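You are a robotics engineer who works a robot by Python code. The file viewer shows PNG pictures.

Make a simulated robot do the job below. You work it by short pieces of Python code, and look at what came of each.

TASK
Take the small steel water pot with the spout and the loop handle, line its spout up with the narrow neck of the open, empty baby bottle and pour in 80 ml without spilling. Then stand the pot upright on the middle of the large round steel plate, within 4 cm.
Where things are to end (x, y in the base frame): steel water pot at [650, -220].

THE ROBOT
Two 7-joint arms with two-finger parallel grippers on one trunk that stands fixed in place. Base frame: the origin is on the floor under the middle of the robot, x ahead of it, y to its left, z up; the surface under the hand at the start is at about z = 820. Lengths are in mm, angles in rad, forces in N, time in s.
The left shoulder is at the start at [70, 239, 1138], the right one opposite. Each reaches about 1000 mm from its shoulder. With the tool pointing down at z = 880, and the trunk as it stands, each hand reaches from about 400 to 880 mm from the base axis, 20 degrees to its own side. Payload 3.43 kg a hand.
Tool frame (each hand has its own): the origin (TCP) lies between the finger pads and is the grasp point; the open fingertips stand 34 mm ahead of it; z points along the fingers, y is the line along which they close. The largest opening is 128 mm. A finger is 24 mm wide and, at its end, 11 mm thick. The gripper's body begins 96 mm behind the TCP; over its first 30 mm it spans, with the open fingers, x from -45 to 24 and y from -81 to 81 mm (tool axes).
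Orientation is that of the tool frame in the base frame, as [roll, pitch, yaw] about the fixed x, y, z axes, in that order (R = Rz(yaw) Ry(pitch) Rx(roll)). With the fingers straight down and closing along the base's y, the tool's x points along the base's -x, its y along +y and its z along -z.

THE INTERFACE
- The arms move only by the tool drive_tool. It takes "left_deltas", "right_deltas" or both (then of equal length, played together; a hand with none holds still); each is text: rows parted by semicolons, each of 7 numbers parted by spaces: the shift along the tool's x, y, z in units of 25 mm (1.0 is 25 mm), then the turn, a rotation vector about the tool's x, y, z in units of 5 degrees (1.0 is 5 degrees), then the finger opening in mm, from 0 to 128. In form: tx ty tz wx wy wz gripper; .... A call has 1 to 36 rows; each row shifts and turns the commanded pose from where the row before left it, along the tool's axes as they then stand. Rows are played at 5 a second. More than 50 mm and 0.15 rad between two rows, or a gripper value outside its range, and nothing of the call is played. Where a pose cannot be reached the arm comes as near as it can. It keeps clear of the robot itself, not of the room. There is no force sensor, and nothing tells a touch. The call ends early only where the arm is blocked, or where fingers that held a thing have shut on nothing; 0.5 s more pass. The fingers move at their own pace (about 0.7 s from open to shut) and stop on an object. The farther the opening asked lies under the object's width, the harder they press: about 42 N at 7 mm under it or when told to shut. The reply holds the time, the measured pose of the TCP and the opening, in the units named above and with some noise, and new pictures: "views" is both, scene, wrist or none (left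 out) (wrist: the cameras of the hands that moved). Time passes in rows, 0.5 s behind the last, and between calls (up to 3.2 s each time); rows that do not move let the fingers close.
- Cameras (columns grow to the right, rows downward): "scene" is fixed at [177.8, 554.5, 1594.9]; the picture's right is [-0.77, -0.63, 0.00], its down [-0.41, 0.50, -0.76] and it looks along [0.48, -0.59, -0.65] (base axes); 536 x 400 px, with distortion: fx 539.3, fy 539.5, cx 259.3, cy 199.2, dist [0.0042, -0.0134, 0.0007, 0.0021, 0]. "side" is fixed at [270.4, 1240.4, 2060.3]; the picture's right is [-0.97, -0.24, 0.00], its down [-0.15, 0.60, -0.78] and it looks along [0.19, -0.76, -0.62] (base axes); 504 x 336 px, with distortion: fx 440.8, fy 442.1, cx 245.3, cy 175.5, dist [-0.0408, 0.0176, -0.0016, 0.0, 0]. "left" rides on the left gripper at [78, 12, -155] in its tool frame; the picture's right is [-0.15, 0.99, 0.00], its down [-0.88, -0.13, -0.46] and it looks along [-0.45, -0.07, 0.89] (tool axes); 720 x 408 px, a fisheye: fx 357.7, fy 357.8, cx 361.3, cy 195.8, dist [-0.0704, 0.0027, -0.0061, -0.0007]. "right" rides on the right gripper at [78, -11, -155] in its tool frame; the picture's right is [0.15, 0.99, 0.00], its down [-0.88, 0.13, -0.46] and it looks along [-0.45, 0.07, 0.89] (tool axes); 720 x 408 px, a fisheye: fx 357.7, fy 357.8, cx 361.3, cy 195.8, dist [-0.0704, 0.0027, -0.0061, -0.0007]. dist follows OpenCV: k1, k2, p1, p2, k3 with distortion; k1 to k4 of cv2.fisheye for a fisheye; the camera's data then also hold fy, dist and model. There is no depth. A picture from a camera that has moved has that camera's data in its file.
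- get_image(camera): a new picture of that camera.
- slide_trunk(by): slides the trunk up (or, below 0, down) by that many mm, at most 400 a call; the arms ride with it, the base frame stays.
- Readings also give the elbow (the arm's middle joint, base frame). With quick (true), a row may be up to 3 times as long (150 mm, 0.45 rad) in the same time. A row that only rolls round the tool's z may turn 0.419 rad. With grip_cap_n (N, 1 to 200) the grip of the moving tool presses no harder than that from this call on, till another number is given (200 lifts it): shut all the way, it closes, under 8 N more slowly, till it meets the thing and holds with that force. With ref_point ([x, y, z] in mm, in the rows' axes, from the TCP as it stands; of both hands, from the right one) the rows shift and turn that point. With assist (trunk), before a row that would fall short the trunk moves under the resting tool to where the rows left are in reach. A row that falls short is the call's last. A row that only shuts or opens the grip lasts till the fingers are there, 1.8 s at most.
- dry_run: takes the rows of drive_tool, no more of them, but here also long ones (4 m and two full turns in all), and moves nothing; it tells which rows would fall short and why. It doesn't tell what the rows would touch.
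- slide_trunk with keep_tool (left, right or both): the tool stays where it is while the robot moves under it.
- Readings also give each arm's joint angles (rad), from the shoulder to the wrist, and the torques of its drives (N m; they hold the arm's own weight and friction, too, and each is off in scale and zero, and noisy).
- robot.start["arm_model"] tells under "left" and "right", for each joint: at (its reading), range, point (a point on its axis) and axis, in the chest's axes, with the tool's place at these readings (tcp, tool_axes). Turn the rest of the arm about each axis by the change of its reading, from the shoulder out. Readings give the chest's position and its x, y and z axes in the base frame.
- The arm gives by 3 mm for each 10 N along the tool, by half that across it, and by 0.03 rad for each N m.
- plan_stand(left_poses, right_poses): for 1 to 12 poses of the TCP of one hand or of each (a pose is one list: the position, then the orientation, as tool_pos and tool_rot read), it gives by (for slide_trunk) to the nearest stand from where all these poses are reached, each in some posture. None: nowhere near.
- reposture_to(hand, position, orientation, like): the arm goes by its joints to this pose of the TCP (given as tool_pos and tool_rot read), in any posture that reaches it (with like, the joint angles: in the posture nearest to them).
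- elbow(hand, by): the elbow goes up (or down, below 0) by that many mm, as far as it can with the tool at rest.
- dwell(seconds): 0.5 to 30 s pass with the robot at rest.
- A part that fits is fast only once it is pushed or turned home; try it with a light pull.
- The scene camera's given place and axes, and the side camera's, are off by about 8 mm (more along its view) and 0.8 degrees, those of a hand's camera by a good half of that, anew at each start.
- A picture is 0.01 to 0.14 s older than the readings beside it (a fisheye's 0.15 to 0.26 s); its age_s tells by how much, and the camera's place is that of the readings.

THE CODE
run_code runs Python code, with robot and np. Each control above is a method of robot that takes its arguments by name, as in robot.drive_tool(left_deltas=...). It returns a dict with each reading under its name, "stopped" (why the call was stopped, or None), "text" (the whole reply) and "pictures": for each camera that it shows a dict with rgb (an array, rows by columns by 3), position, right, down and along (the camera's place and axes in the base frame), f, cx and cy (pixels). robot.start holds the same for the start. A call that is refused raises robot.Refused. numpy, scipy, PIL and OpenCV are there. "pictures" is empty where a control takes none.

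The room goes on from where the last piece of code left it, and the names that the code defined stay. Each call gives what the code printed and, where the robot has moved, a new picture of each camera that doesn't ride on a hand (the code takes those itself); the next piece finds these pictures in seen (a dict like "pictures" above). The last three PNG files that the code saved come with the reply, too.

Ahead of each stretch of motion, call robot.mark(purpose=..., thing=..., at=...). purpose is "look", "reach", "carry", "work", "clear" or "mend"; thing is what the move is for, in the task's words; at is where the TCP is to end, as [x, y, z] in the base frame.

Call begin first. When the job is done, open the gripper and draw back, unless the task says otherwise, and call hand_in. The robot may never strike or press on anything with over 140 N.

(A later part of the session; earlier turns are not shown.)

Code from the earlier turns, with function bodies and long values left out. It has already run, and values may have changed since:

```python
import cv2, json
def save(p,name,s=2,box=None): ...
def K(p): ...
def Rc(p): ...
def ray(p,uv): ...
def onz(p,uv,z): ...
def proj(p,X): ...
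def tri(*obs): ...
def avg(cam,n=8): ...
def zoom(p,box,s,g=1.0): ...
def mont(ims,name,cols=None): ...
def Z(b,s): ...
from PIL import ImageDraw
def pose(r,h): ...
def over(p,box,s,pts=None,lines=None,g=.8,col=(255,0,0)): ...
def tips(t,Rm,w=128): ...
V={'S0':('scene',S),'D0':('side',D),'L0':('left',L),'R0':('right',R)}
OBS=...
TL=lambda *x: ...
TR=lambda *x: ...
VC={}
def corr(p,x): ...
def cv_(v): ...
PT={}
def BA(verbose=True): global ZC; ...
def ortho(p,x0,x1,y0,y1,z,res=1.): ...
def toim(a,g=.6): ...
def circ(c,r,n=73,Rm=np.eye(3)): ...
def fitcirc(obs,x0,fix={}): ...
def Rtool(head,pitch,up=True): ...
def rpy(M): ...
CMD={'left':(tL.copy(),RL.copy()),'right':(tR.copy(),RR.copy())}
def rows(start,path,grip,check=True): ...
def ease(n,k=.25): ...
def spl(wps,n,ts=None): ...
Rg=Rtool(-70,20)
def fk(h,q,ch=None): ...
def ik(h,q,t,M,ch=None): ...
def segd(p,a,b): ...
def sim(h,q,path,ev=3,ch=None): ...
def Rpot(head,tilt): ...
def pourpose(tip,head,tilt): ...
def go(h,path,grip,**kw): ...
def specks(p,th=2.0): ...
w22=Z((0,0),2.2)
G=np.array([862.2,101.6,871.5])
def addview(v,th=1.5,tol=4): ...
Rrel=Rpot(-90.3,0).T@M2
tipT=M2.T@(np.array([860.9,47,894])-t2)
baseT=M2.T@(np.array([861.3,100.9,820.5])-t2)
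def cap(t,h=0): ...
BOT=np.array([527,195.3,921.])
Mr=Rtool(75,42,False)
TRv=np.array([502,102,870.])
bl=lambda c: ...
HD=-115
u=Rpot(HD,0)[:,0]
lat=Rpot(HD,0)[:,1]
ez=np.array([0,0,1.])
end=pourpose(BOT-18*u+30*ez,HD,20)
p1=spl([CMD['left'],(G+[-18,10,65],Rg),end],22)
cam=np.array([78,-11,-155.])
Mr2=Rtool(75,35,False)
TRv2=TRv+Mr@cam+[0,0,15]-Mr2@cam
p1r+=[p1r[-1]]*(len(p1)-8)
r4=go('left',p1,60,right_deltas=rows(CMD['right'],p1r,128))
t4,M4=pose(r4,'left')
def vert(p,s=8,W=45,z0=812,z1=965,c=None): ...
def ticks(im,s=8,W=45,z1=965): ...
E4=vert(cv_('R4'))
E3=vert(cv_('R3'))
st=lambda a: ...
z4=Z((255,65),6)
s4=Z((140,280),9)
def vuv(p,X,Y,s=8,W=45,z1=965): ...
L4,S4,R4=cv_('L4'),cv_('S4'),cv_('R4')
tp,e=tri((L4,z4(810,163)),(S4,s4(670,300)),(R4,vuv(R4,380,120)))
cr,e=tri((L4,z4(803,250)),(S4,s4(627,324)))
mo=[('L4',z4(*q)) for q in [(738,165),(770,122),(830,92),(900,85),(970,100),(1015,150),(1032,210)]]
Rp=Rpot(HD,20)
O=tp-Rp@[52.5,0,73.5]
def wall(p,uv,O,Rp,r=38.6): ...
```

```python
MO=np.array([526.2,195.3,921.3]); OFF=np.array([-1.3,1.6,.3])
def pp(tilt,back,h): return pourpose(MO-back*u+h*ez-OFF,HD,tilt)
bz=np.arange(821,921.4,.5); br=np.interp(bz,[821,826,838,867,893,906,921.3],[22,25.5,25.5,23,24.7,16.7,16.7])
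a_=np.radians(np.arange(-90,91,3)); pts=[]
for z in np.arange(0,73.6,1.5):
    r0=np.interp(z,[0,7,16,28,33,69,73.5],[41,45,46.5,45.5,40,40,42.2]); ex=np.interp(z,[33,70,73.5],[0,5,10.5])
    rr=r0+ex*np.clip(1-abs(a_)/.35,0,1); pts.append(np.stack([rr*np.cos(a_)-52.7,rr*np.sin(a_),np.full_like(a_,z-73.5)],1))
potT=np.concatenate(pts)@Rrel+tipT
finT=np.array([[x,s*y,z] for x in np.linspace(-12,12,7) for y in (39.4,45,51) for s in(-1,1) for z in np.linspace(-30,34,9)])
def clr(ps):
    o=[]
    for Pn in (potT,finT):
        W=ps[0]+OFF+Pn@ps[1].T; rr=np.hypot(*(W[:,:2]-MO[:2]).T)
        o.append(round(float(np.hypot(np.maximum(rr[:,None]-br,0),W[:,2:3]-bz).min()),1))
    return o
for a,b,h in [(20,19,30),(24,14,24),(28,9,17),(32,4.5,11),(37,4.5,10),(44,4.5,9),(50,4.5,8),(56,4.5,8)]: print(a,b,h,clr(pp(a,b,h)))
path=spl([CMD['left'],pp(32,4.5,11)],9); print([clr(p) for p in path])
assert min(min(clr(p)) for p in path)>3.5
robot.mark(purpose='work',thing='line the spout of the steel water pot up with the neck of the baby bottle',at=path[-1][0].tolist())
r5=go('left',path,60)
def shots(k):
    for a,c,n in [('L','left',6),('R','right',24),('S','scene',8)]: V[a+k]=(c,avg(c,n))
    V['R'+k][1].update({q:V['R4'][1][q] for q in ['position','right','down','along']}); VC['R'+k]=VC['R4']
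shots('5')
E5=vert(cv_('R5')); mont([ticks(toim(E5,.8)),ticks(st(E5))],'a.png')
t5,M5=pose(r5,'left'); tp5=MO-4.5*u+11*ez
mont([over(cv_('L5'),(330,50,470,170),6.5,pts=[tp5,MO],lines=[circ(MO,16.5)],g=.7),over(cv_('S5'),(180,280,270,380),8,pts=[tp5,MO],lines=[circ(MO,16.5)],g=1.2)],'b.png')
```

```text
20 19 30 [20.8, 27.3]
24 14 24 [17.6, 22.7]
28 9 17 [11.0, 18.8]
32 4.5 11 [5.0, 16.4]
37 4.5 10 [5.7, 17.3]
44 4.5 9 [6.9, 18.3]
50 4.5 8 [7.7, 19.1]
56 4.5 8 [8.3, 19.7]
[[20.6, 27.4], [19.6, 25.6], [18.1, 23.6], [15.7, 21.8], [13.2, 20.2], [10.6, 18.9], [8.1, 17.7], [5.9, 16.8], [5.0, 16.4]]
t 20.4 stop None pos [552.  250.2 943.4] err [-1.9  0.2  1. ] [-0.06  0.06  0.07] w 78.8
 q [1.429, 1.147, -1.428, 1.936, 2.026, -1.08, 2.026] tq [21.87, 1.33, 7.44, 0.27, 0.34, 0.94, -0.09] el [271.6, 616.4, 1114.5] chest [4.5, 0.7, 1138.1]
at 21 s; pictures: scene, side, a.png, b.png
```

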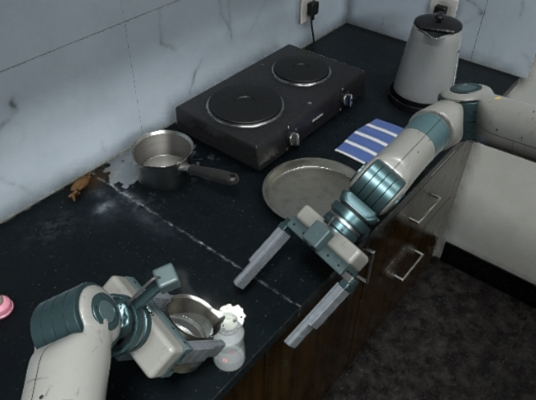

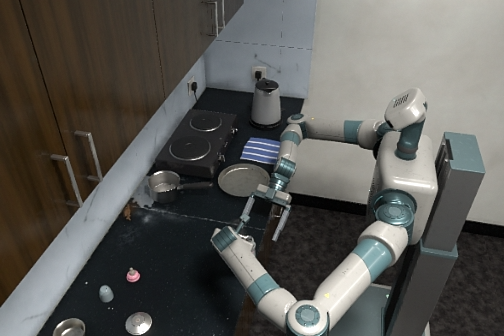

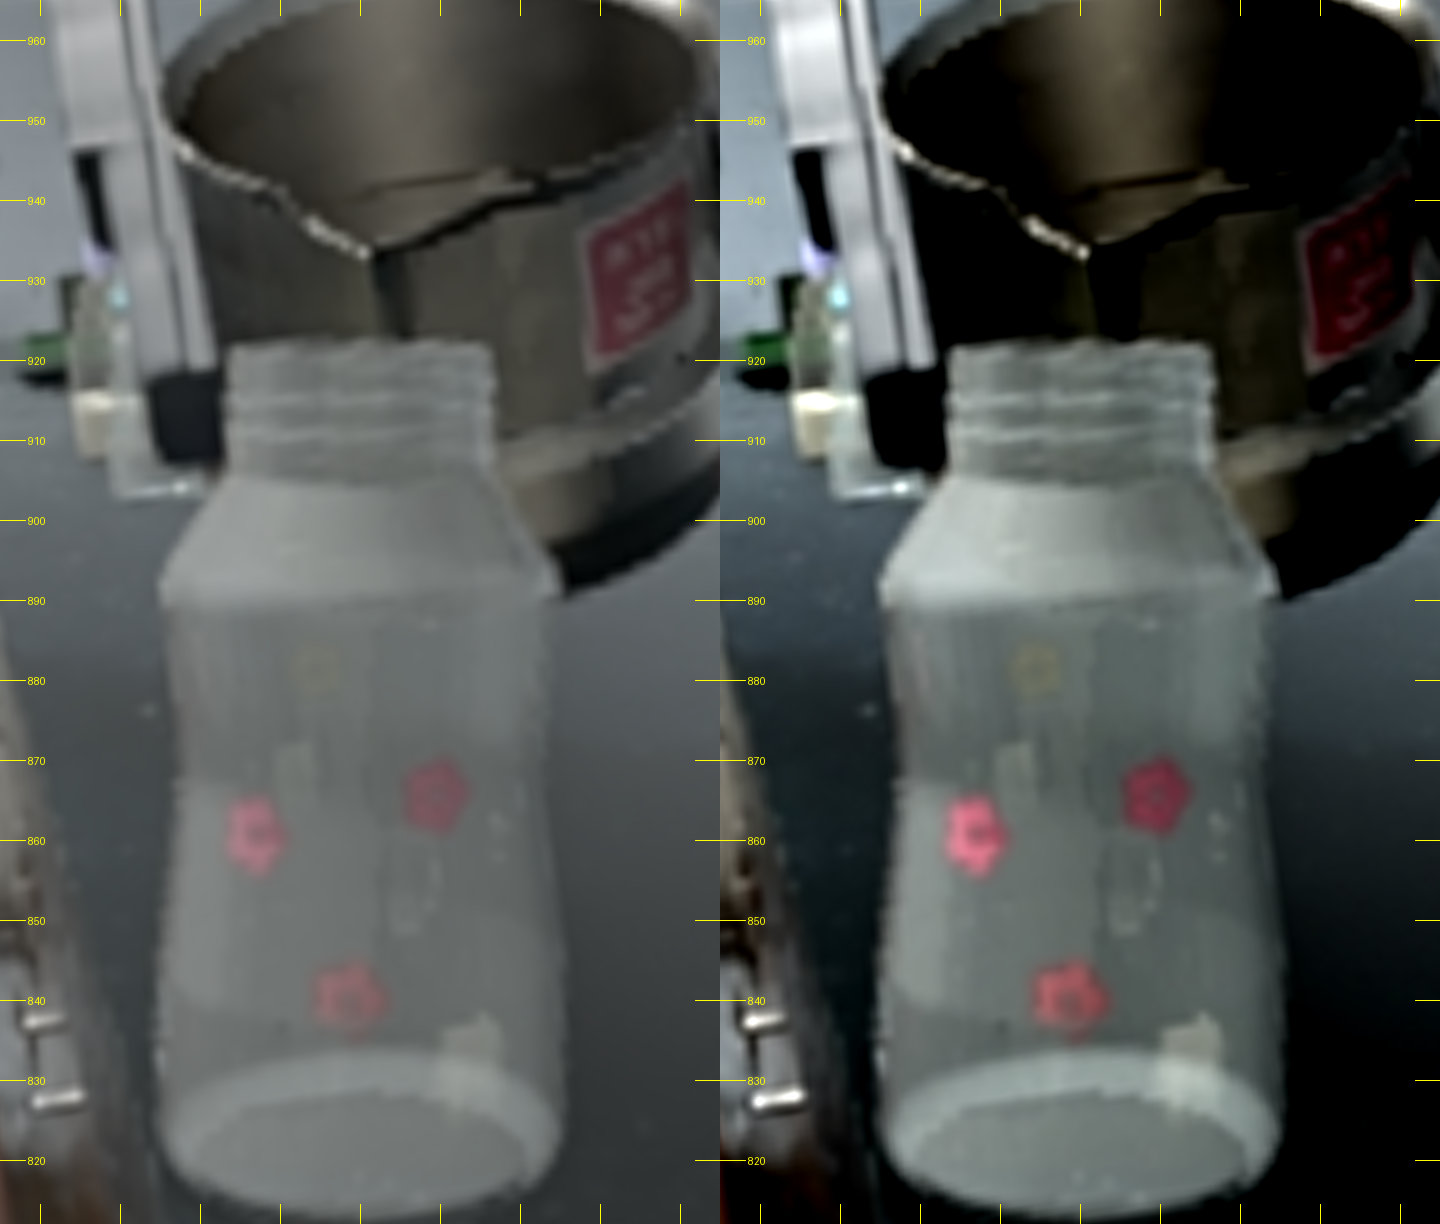

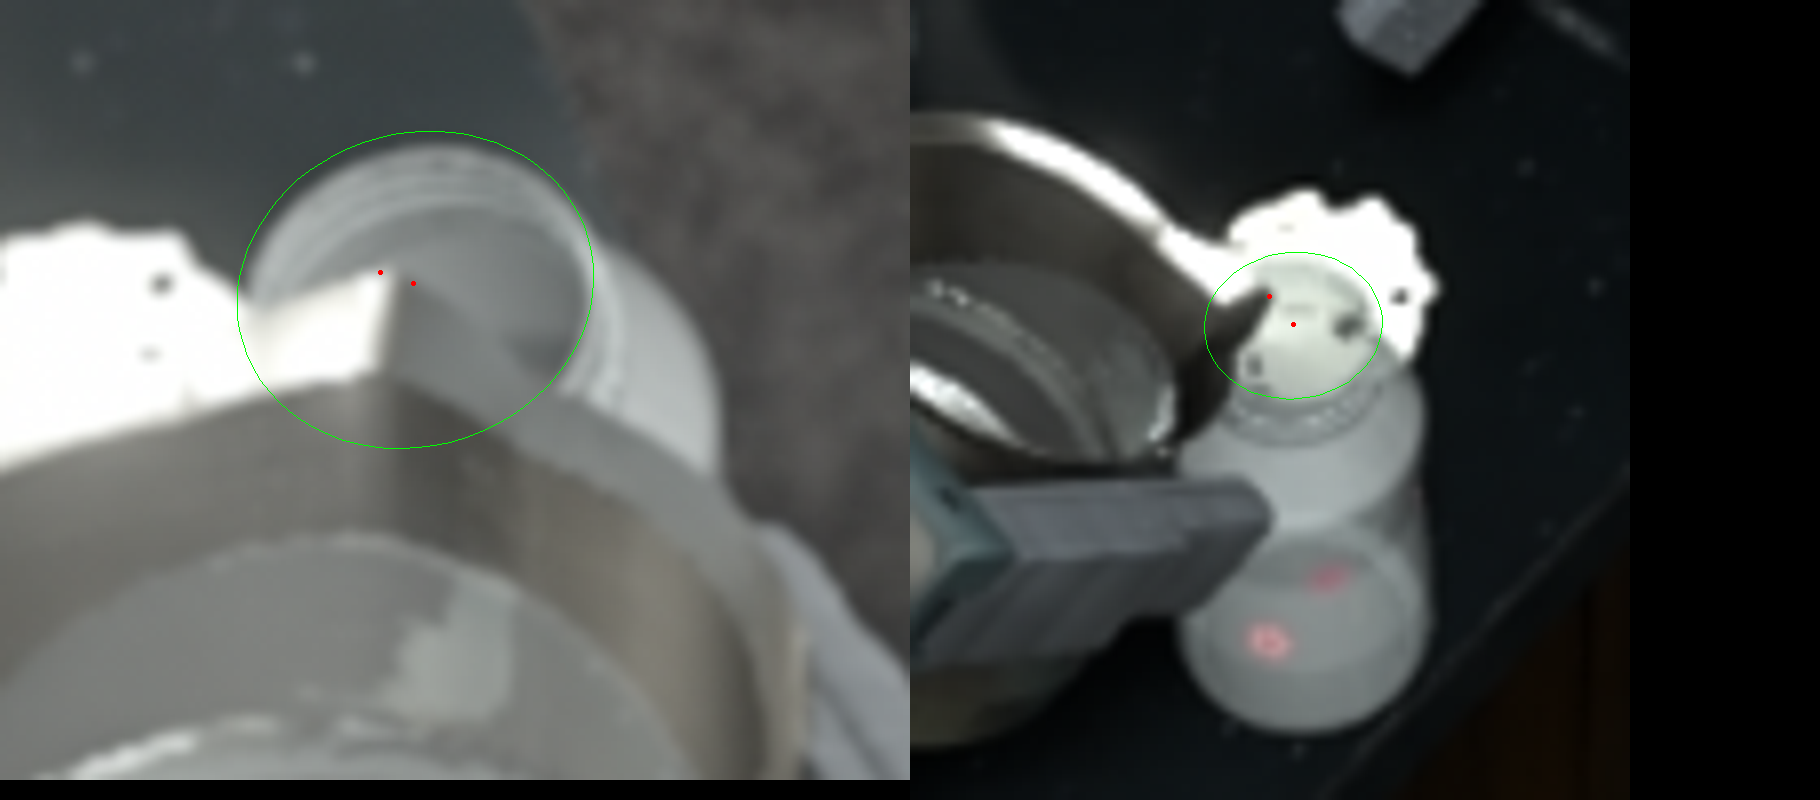

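```python
def ppa(a): return pp(a,np.interp(a,[32,38],[4.5,3]),np.interp(a,[32,38,44,50],[11,10,8.5,7.5]))
robot.mark(purpose='work',thing='pour 80 ml from the steel water pot into the baby bottle',at=ppa(43)[0].tolist())
path=[ppa(32+11*e) for e in ease(22,.15)]
r6=go('left',path,60)
F=[robot.get_image(camera=c)['pictures'][c] for c in ('right','left')]
def asR4(p): q=cv_('R4'); q['rgb']=p['rgb']; return q
shots('6')
E6=vert(cv_('R6')); mont([ticks(toim(vert(asR4(F[0])),.8)),ticks(st(E6))],'a.png')
mont([zoom(F[1],(330,50,470,170),6.5,.7),zoom(cv_('L6'),(330,50,470,170),6.5,.7)],'b.png')
```

```text
t 25.2 stop None pos [550.6 245.5 950.8] err [-1.3 -0.3 -0.2] [-0.29  0.11 -0.  ] w 78.8
 q [1.513, 1.121, -1.45, 2.03, 1.824, -1.14, 2.194] tq [22.63, 0.69, 6.58, -0.59, 0.13, 1.09, 0.05] el [286.0, 609.7, 1129.1] chest [4.6, 0.6, 1138.1]
at 33 s; pictures: scene, side, a.png, b.png
```

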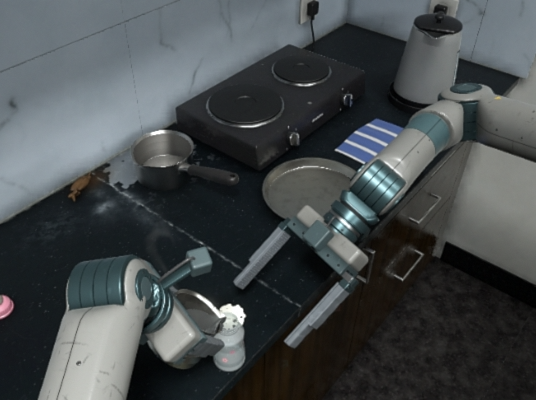

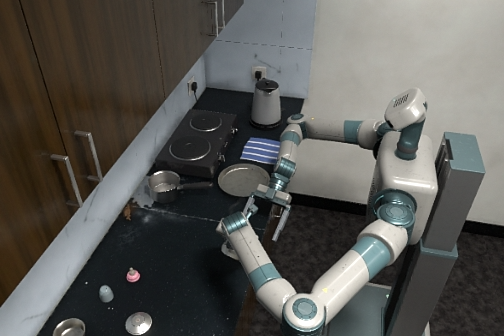

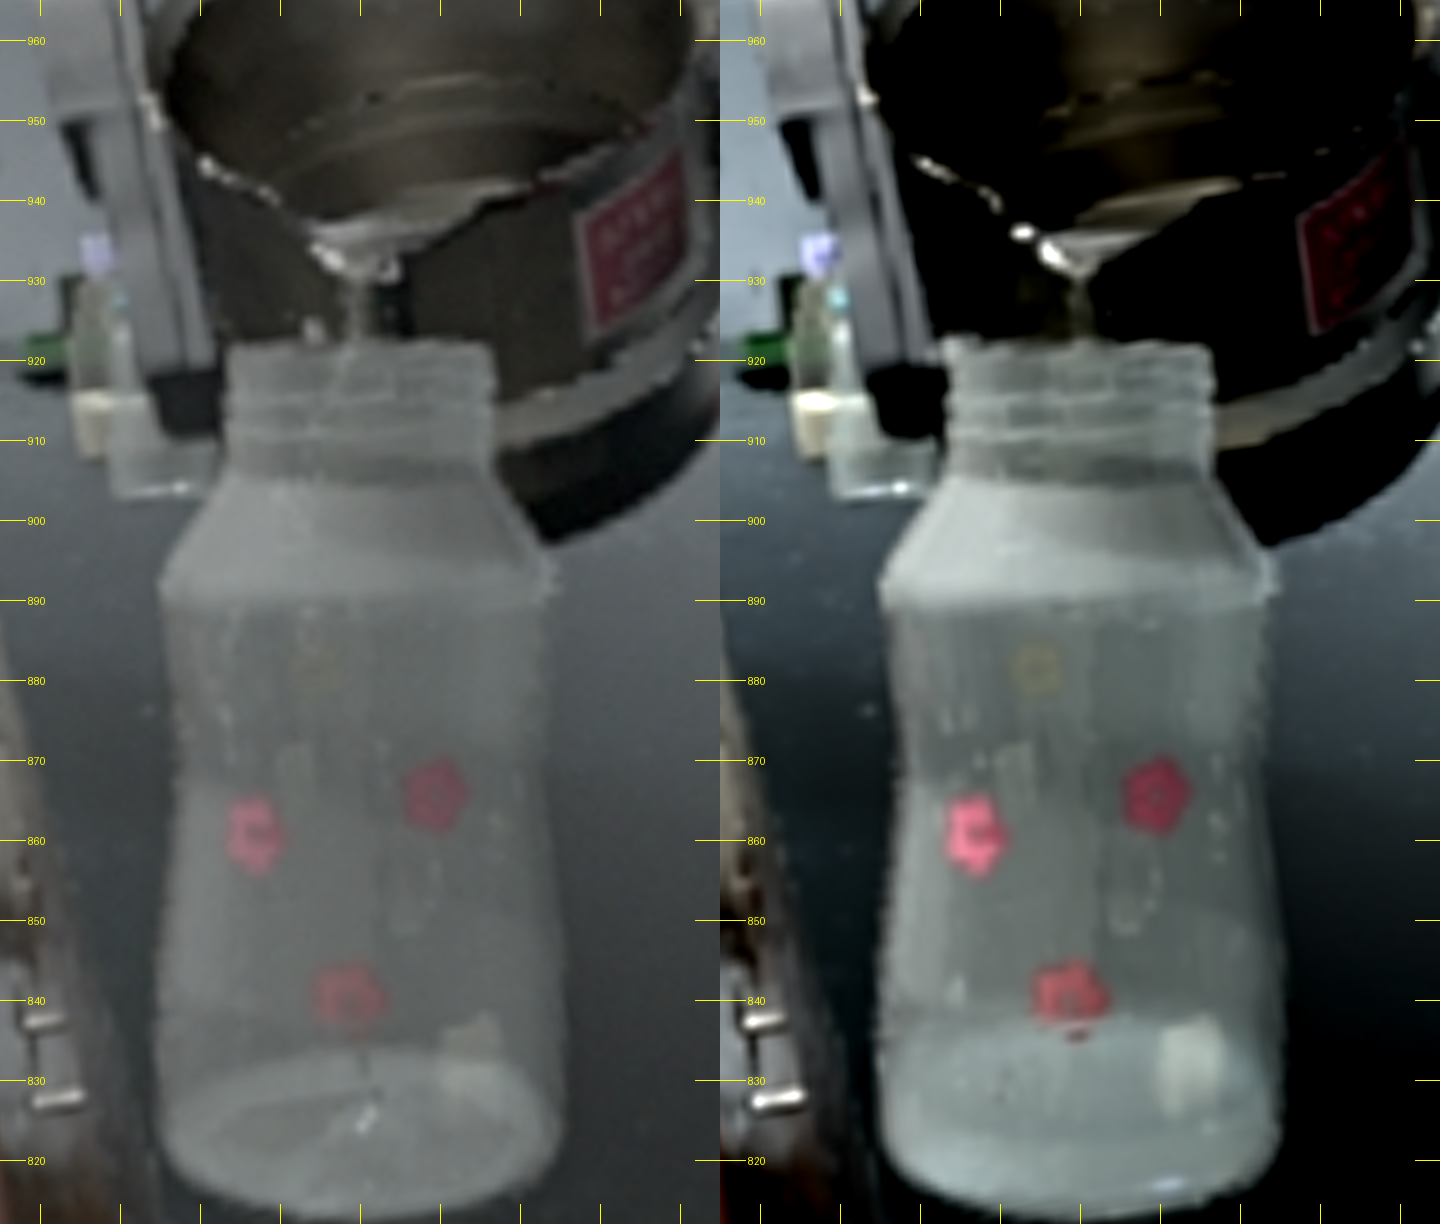

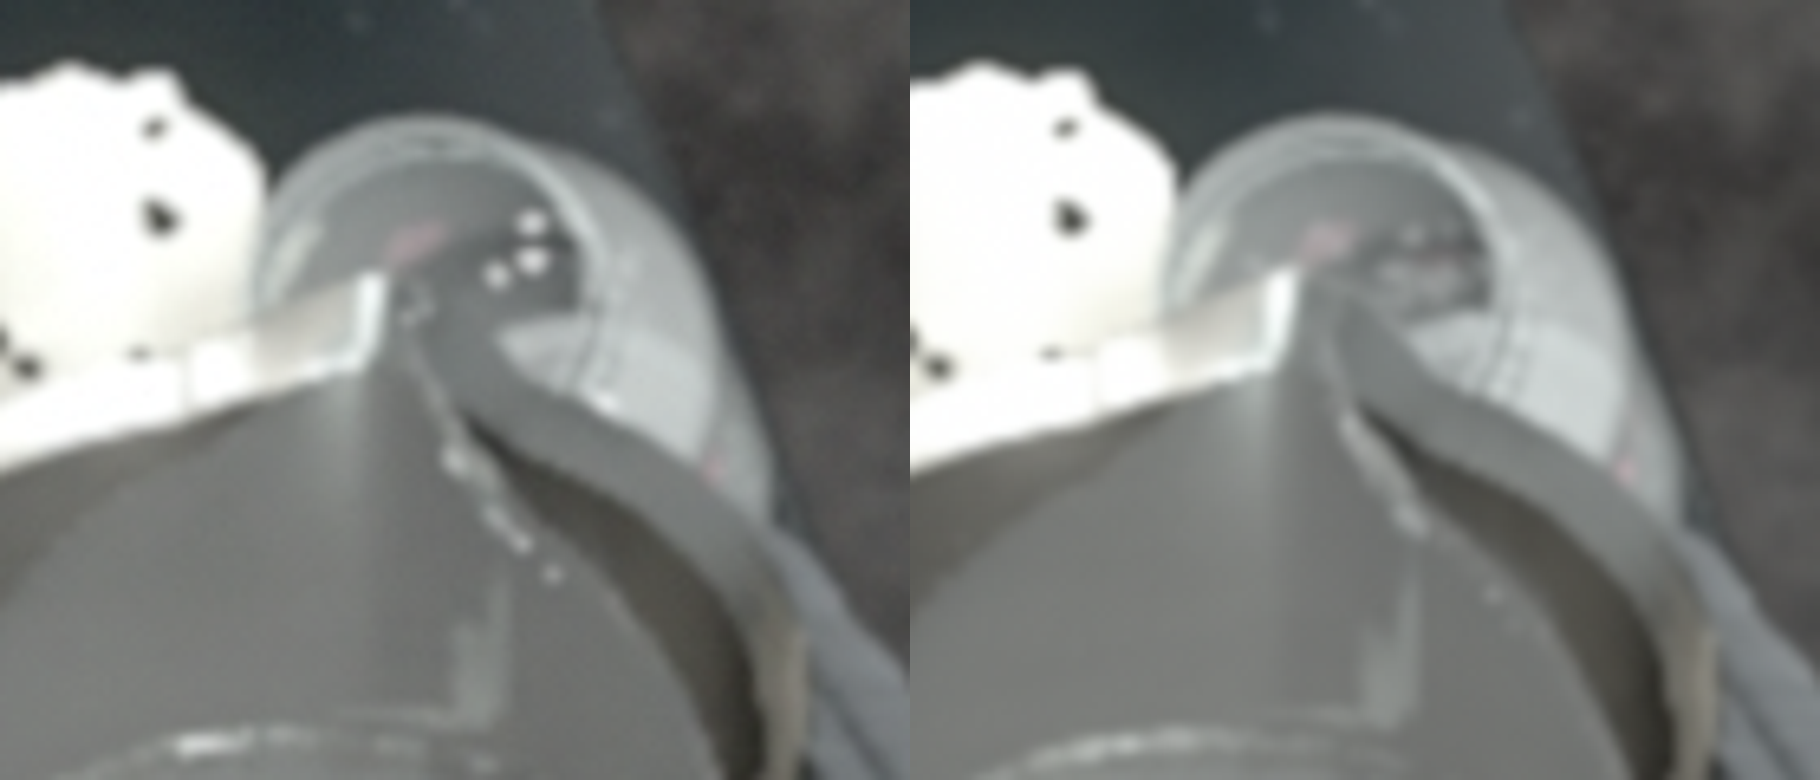

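```python
p=avg('right',3); E7=vert(asR4(p))
def dif(E,ref=E5):
    k=np.median(ref[400:1200,590:710],axis=(0,1))/np.median(E[400:1200,590:710],axis=(0,1)); return toim(128+6*(E*k-ref),1)
mont([ticks(st(E7)),ticks(dif(E7))],'a.png')
zoom(p,(0,0,720,408),2.2,.8).rotate(180).save('b.png')
```

```text
at 36 s; pictures: a.png, b.png
```

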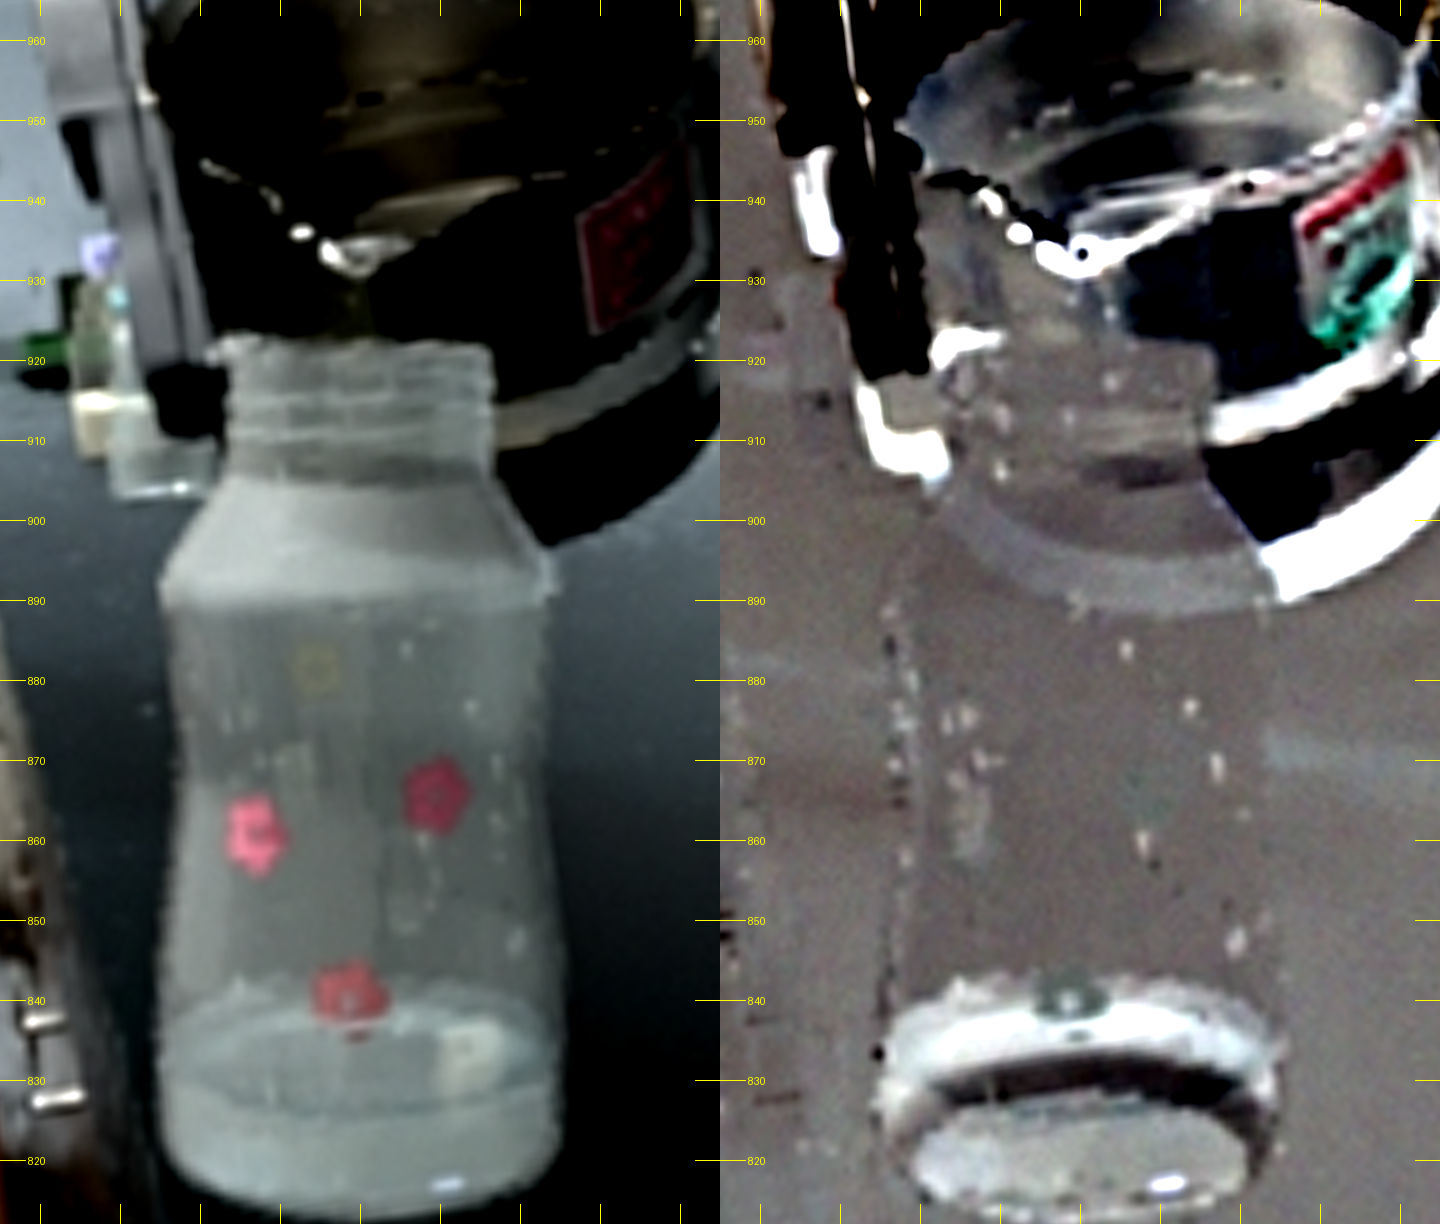

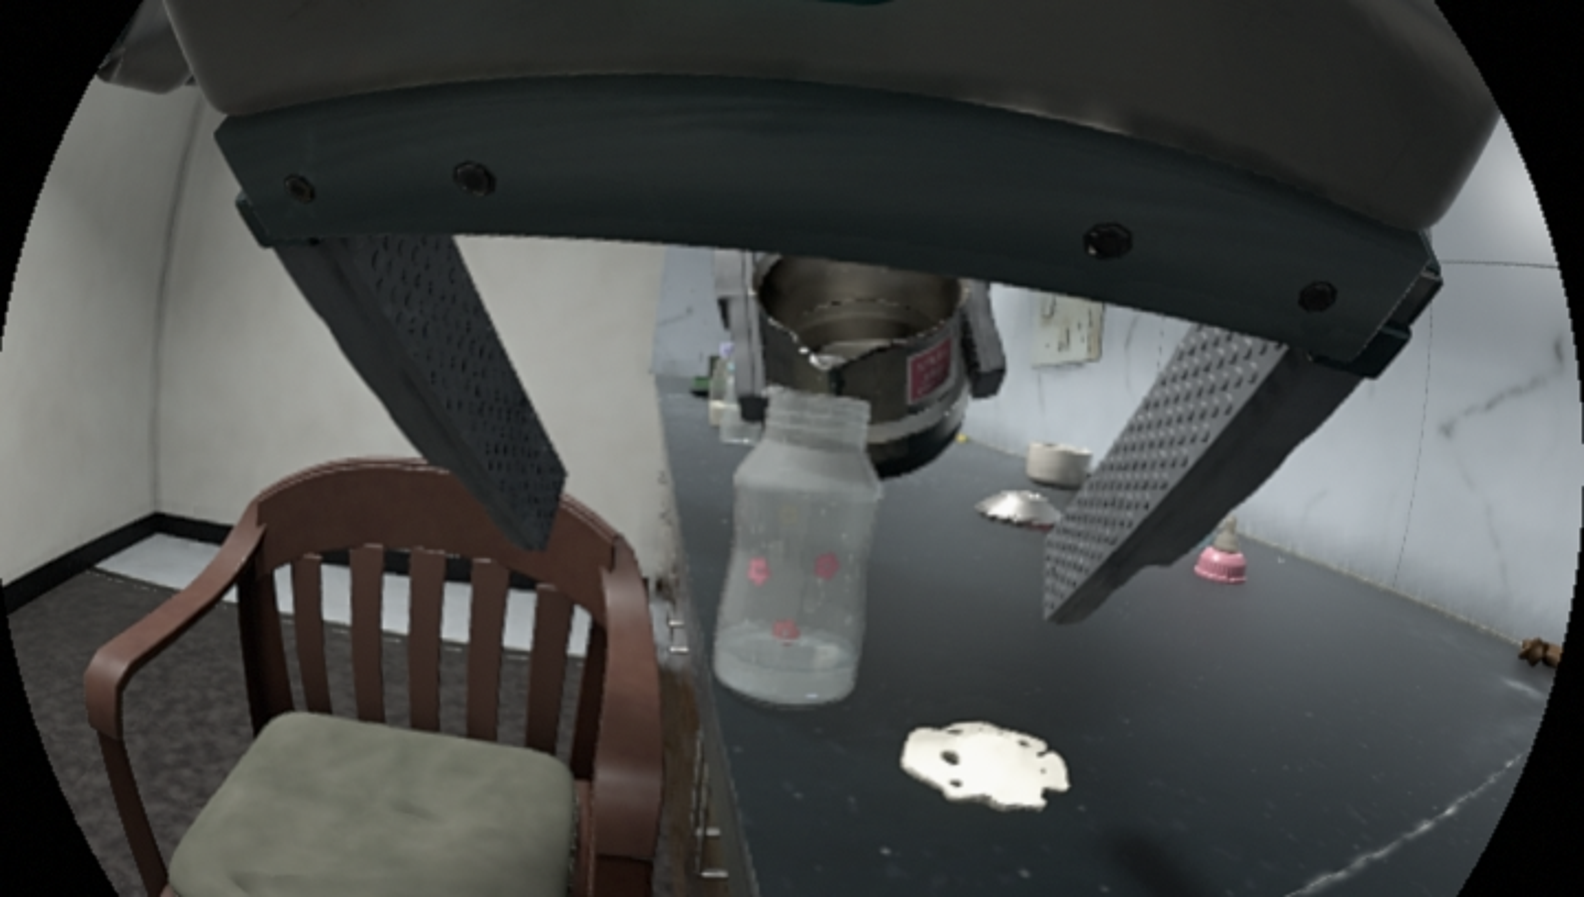

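```python
pl=avg('left',1); ps=avg('scene',1); pr_=avg('right',1)
mont([zoom(pl,(320,40,500,200),6,.8),zoom(ps,(180,290,270,400),8.7,.7)],'a.png')
mont([toim(vert(asR4(x),s=14,W=32,z0=900,z1=945),.8) for x in (V['R5'][1],F[0],V['R6'][1],pr_)],'b.png',2)
```

```text
at 36 s; pictures: b.png
```

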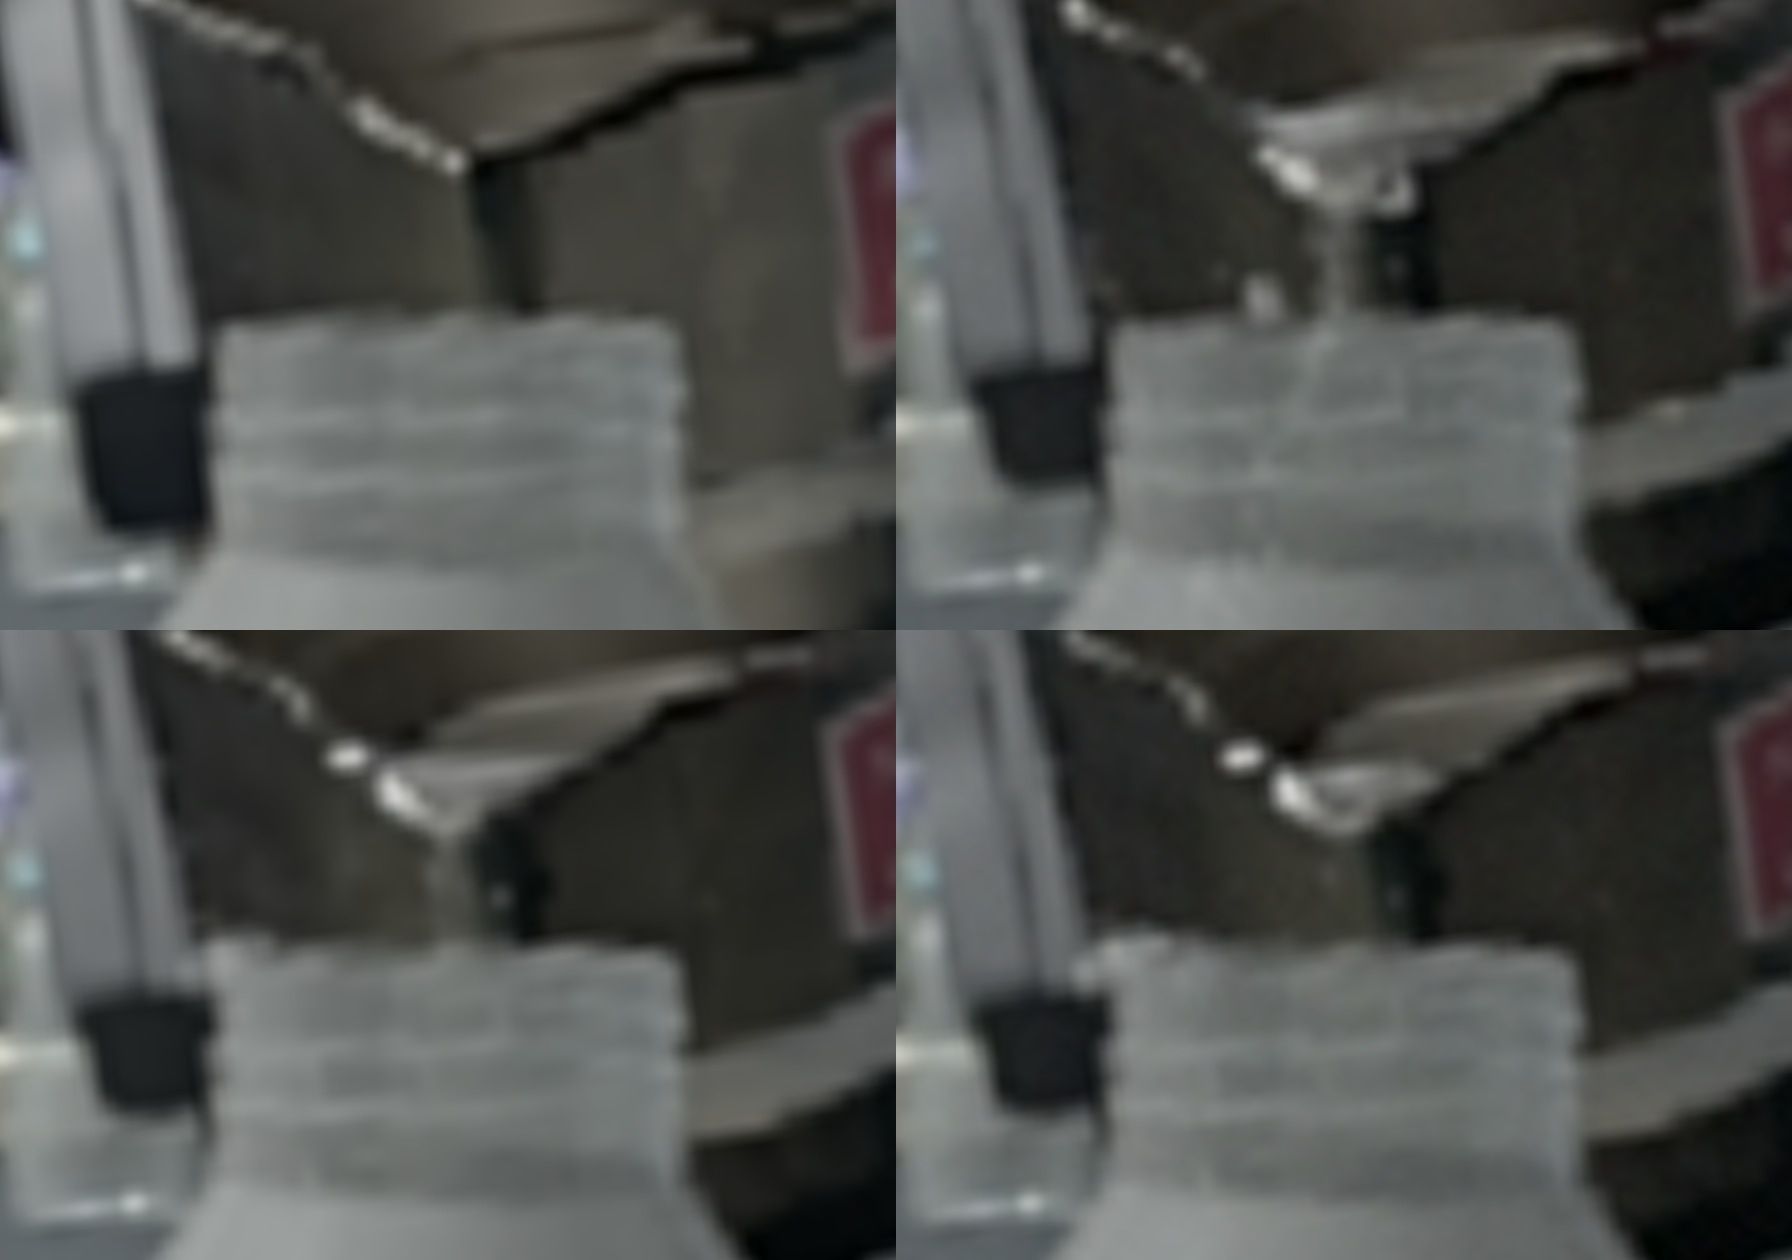

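View /workdir/runs/start0/a.png

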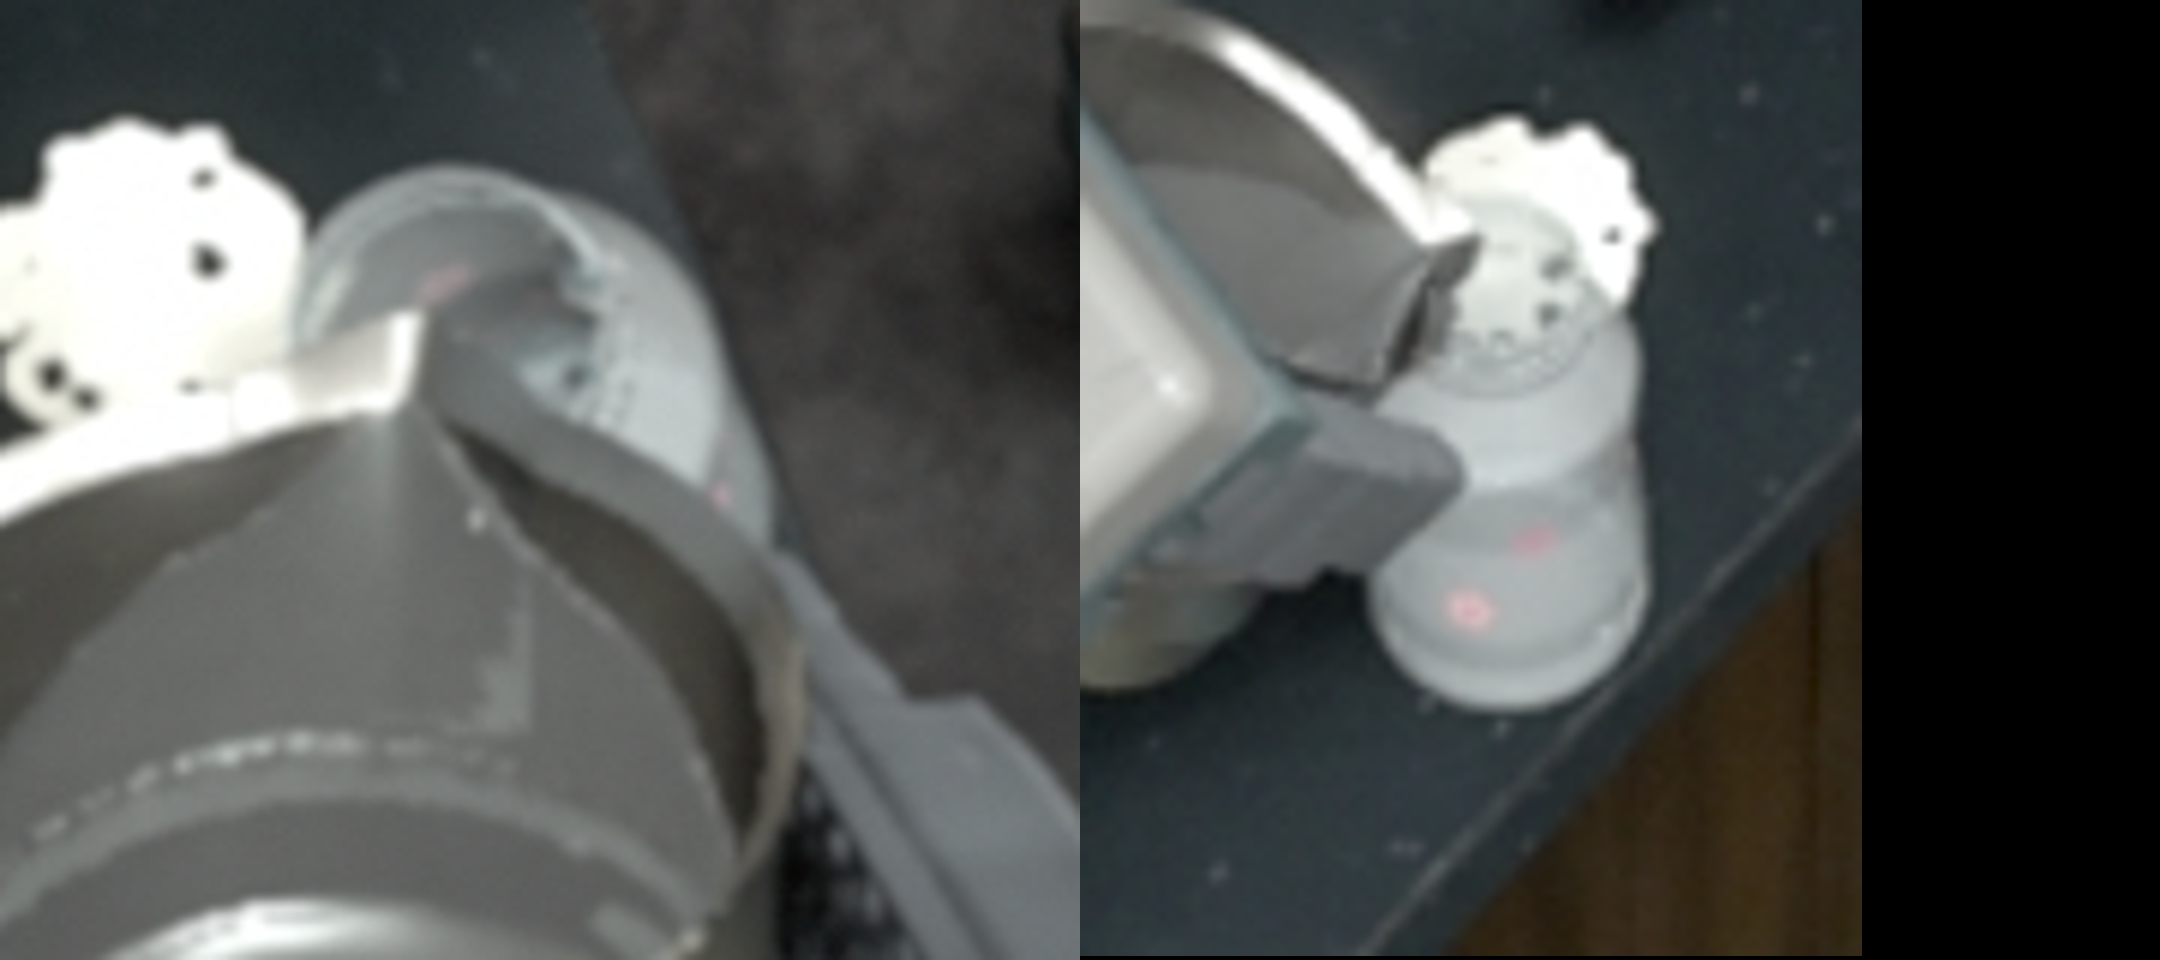

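```python
zl=Z((320,40),6); L6=cv_('L6')
c6=fitcirc([('L6',zl(*q)) for q in [(295,310),(315,240),(370,185),(450,165),(530,185),(580,230)]],[526,195,921,16.5],{2:921.3,3:16.5})[0]; print(c6)
def ul(X,c=c6): return np.round([(X-c[:3])@u,(X-c[:3])@lat],1)
for q in [(580,280),(560,375),(520,365),(590,410),(610,262)]: print(q,ul(onz(L6,zl(*q),922)))
print('tip',ul(onz(L6,zl(425,312),930.5)),'lat',lat)
mont([ticks(dif(vert(asR4(F[0])),E7)),ticks(dif(E6,E7)),ticks(dif(E6,E5))],'a.png')
def dz(a,b,box,s,k=4): 
    A=np.asarray(a['rgb'],float);B=np.asarray(b['rgb'],float); return zoom({'rgb':128+k*(A*np.median(B)/np.median(A)-B)},box,s)
mont([dz(F[1],pl,(330,50,470,170),6),dz(V['L6'][1],pl,(330,50,470,170),6)],'b.png')
```

```text
[524.4 197.8 921.3  16.5]
(580, 280) [  4.9 -12.7]
(560, 375) [ -4.8 -11.6]
(520, 365) [-4.1 -7.6]
(590, 410) [ -8.  -14.8]
(610, 262) [  6.9 -15.4]
tip [-1.6 -0.1] lat [ 0.90630779 -0.42261826  0.        ]
at 36 s; pictures: b.png
```

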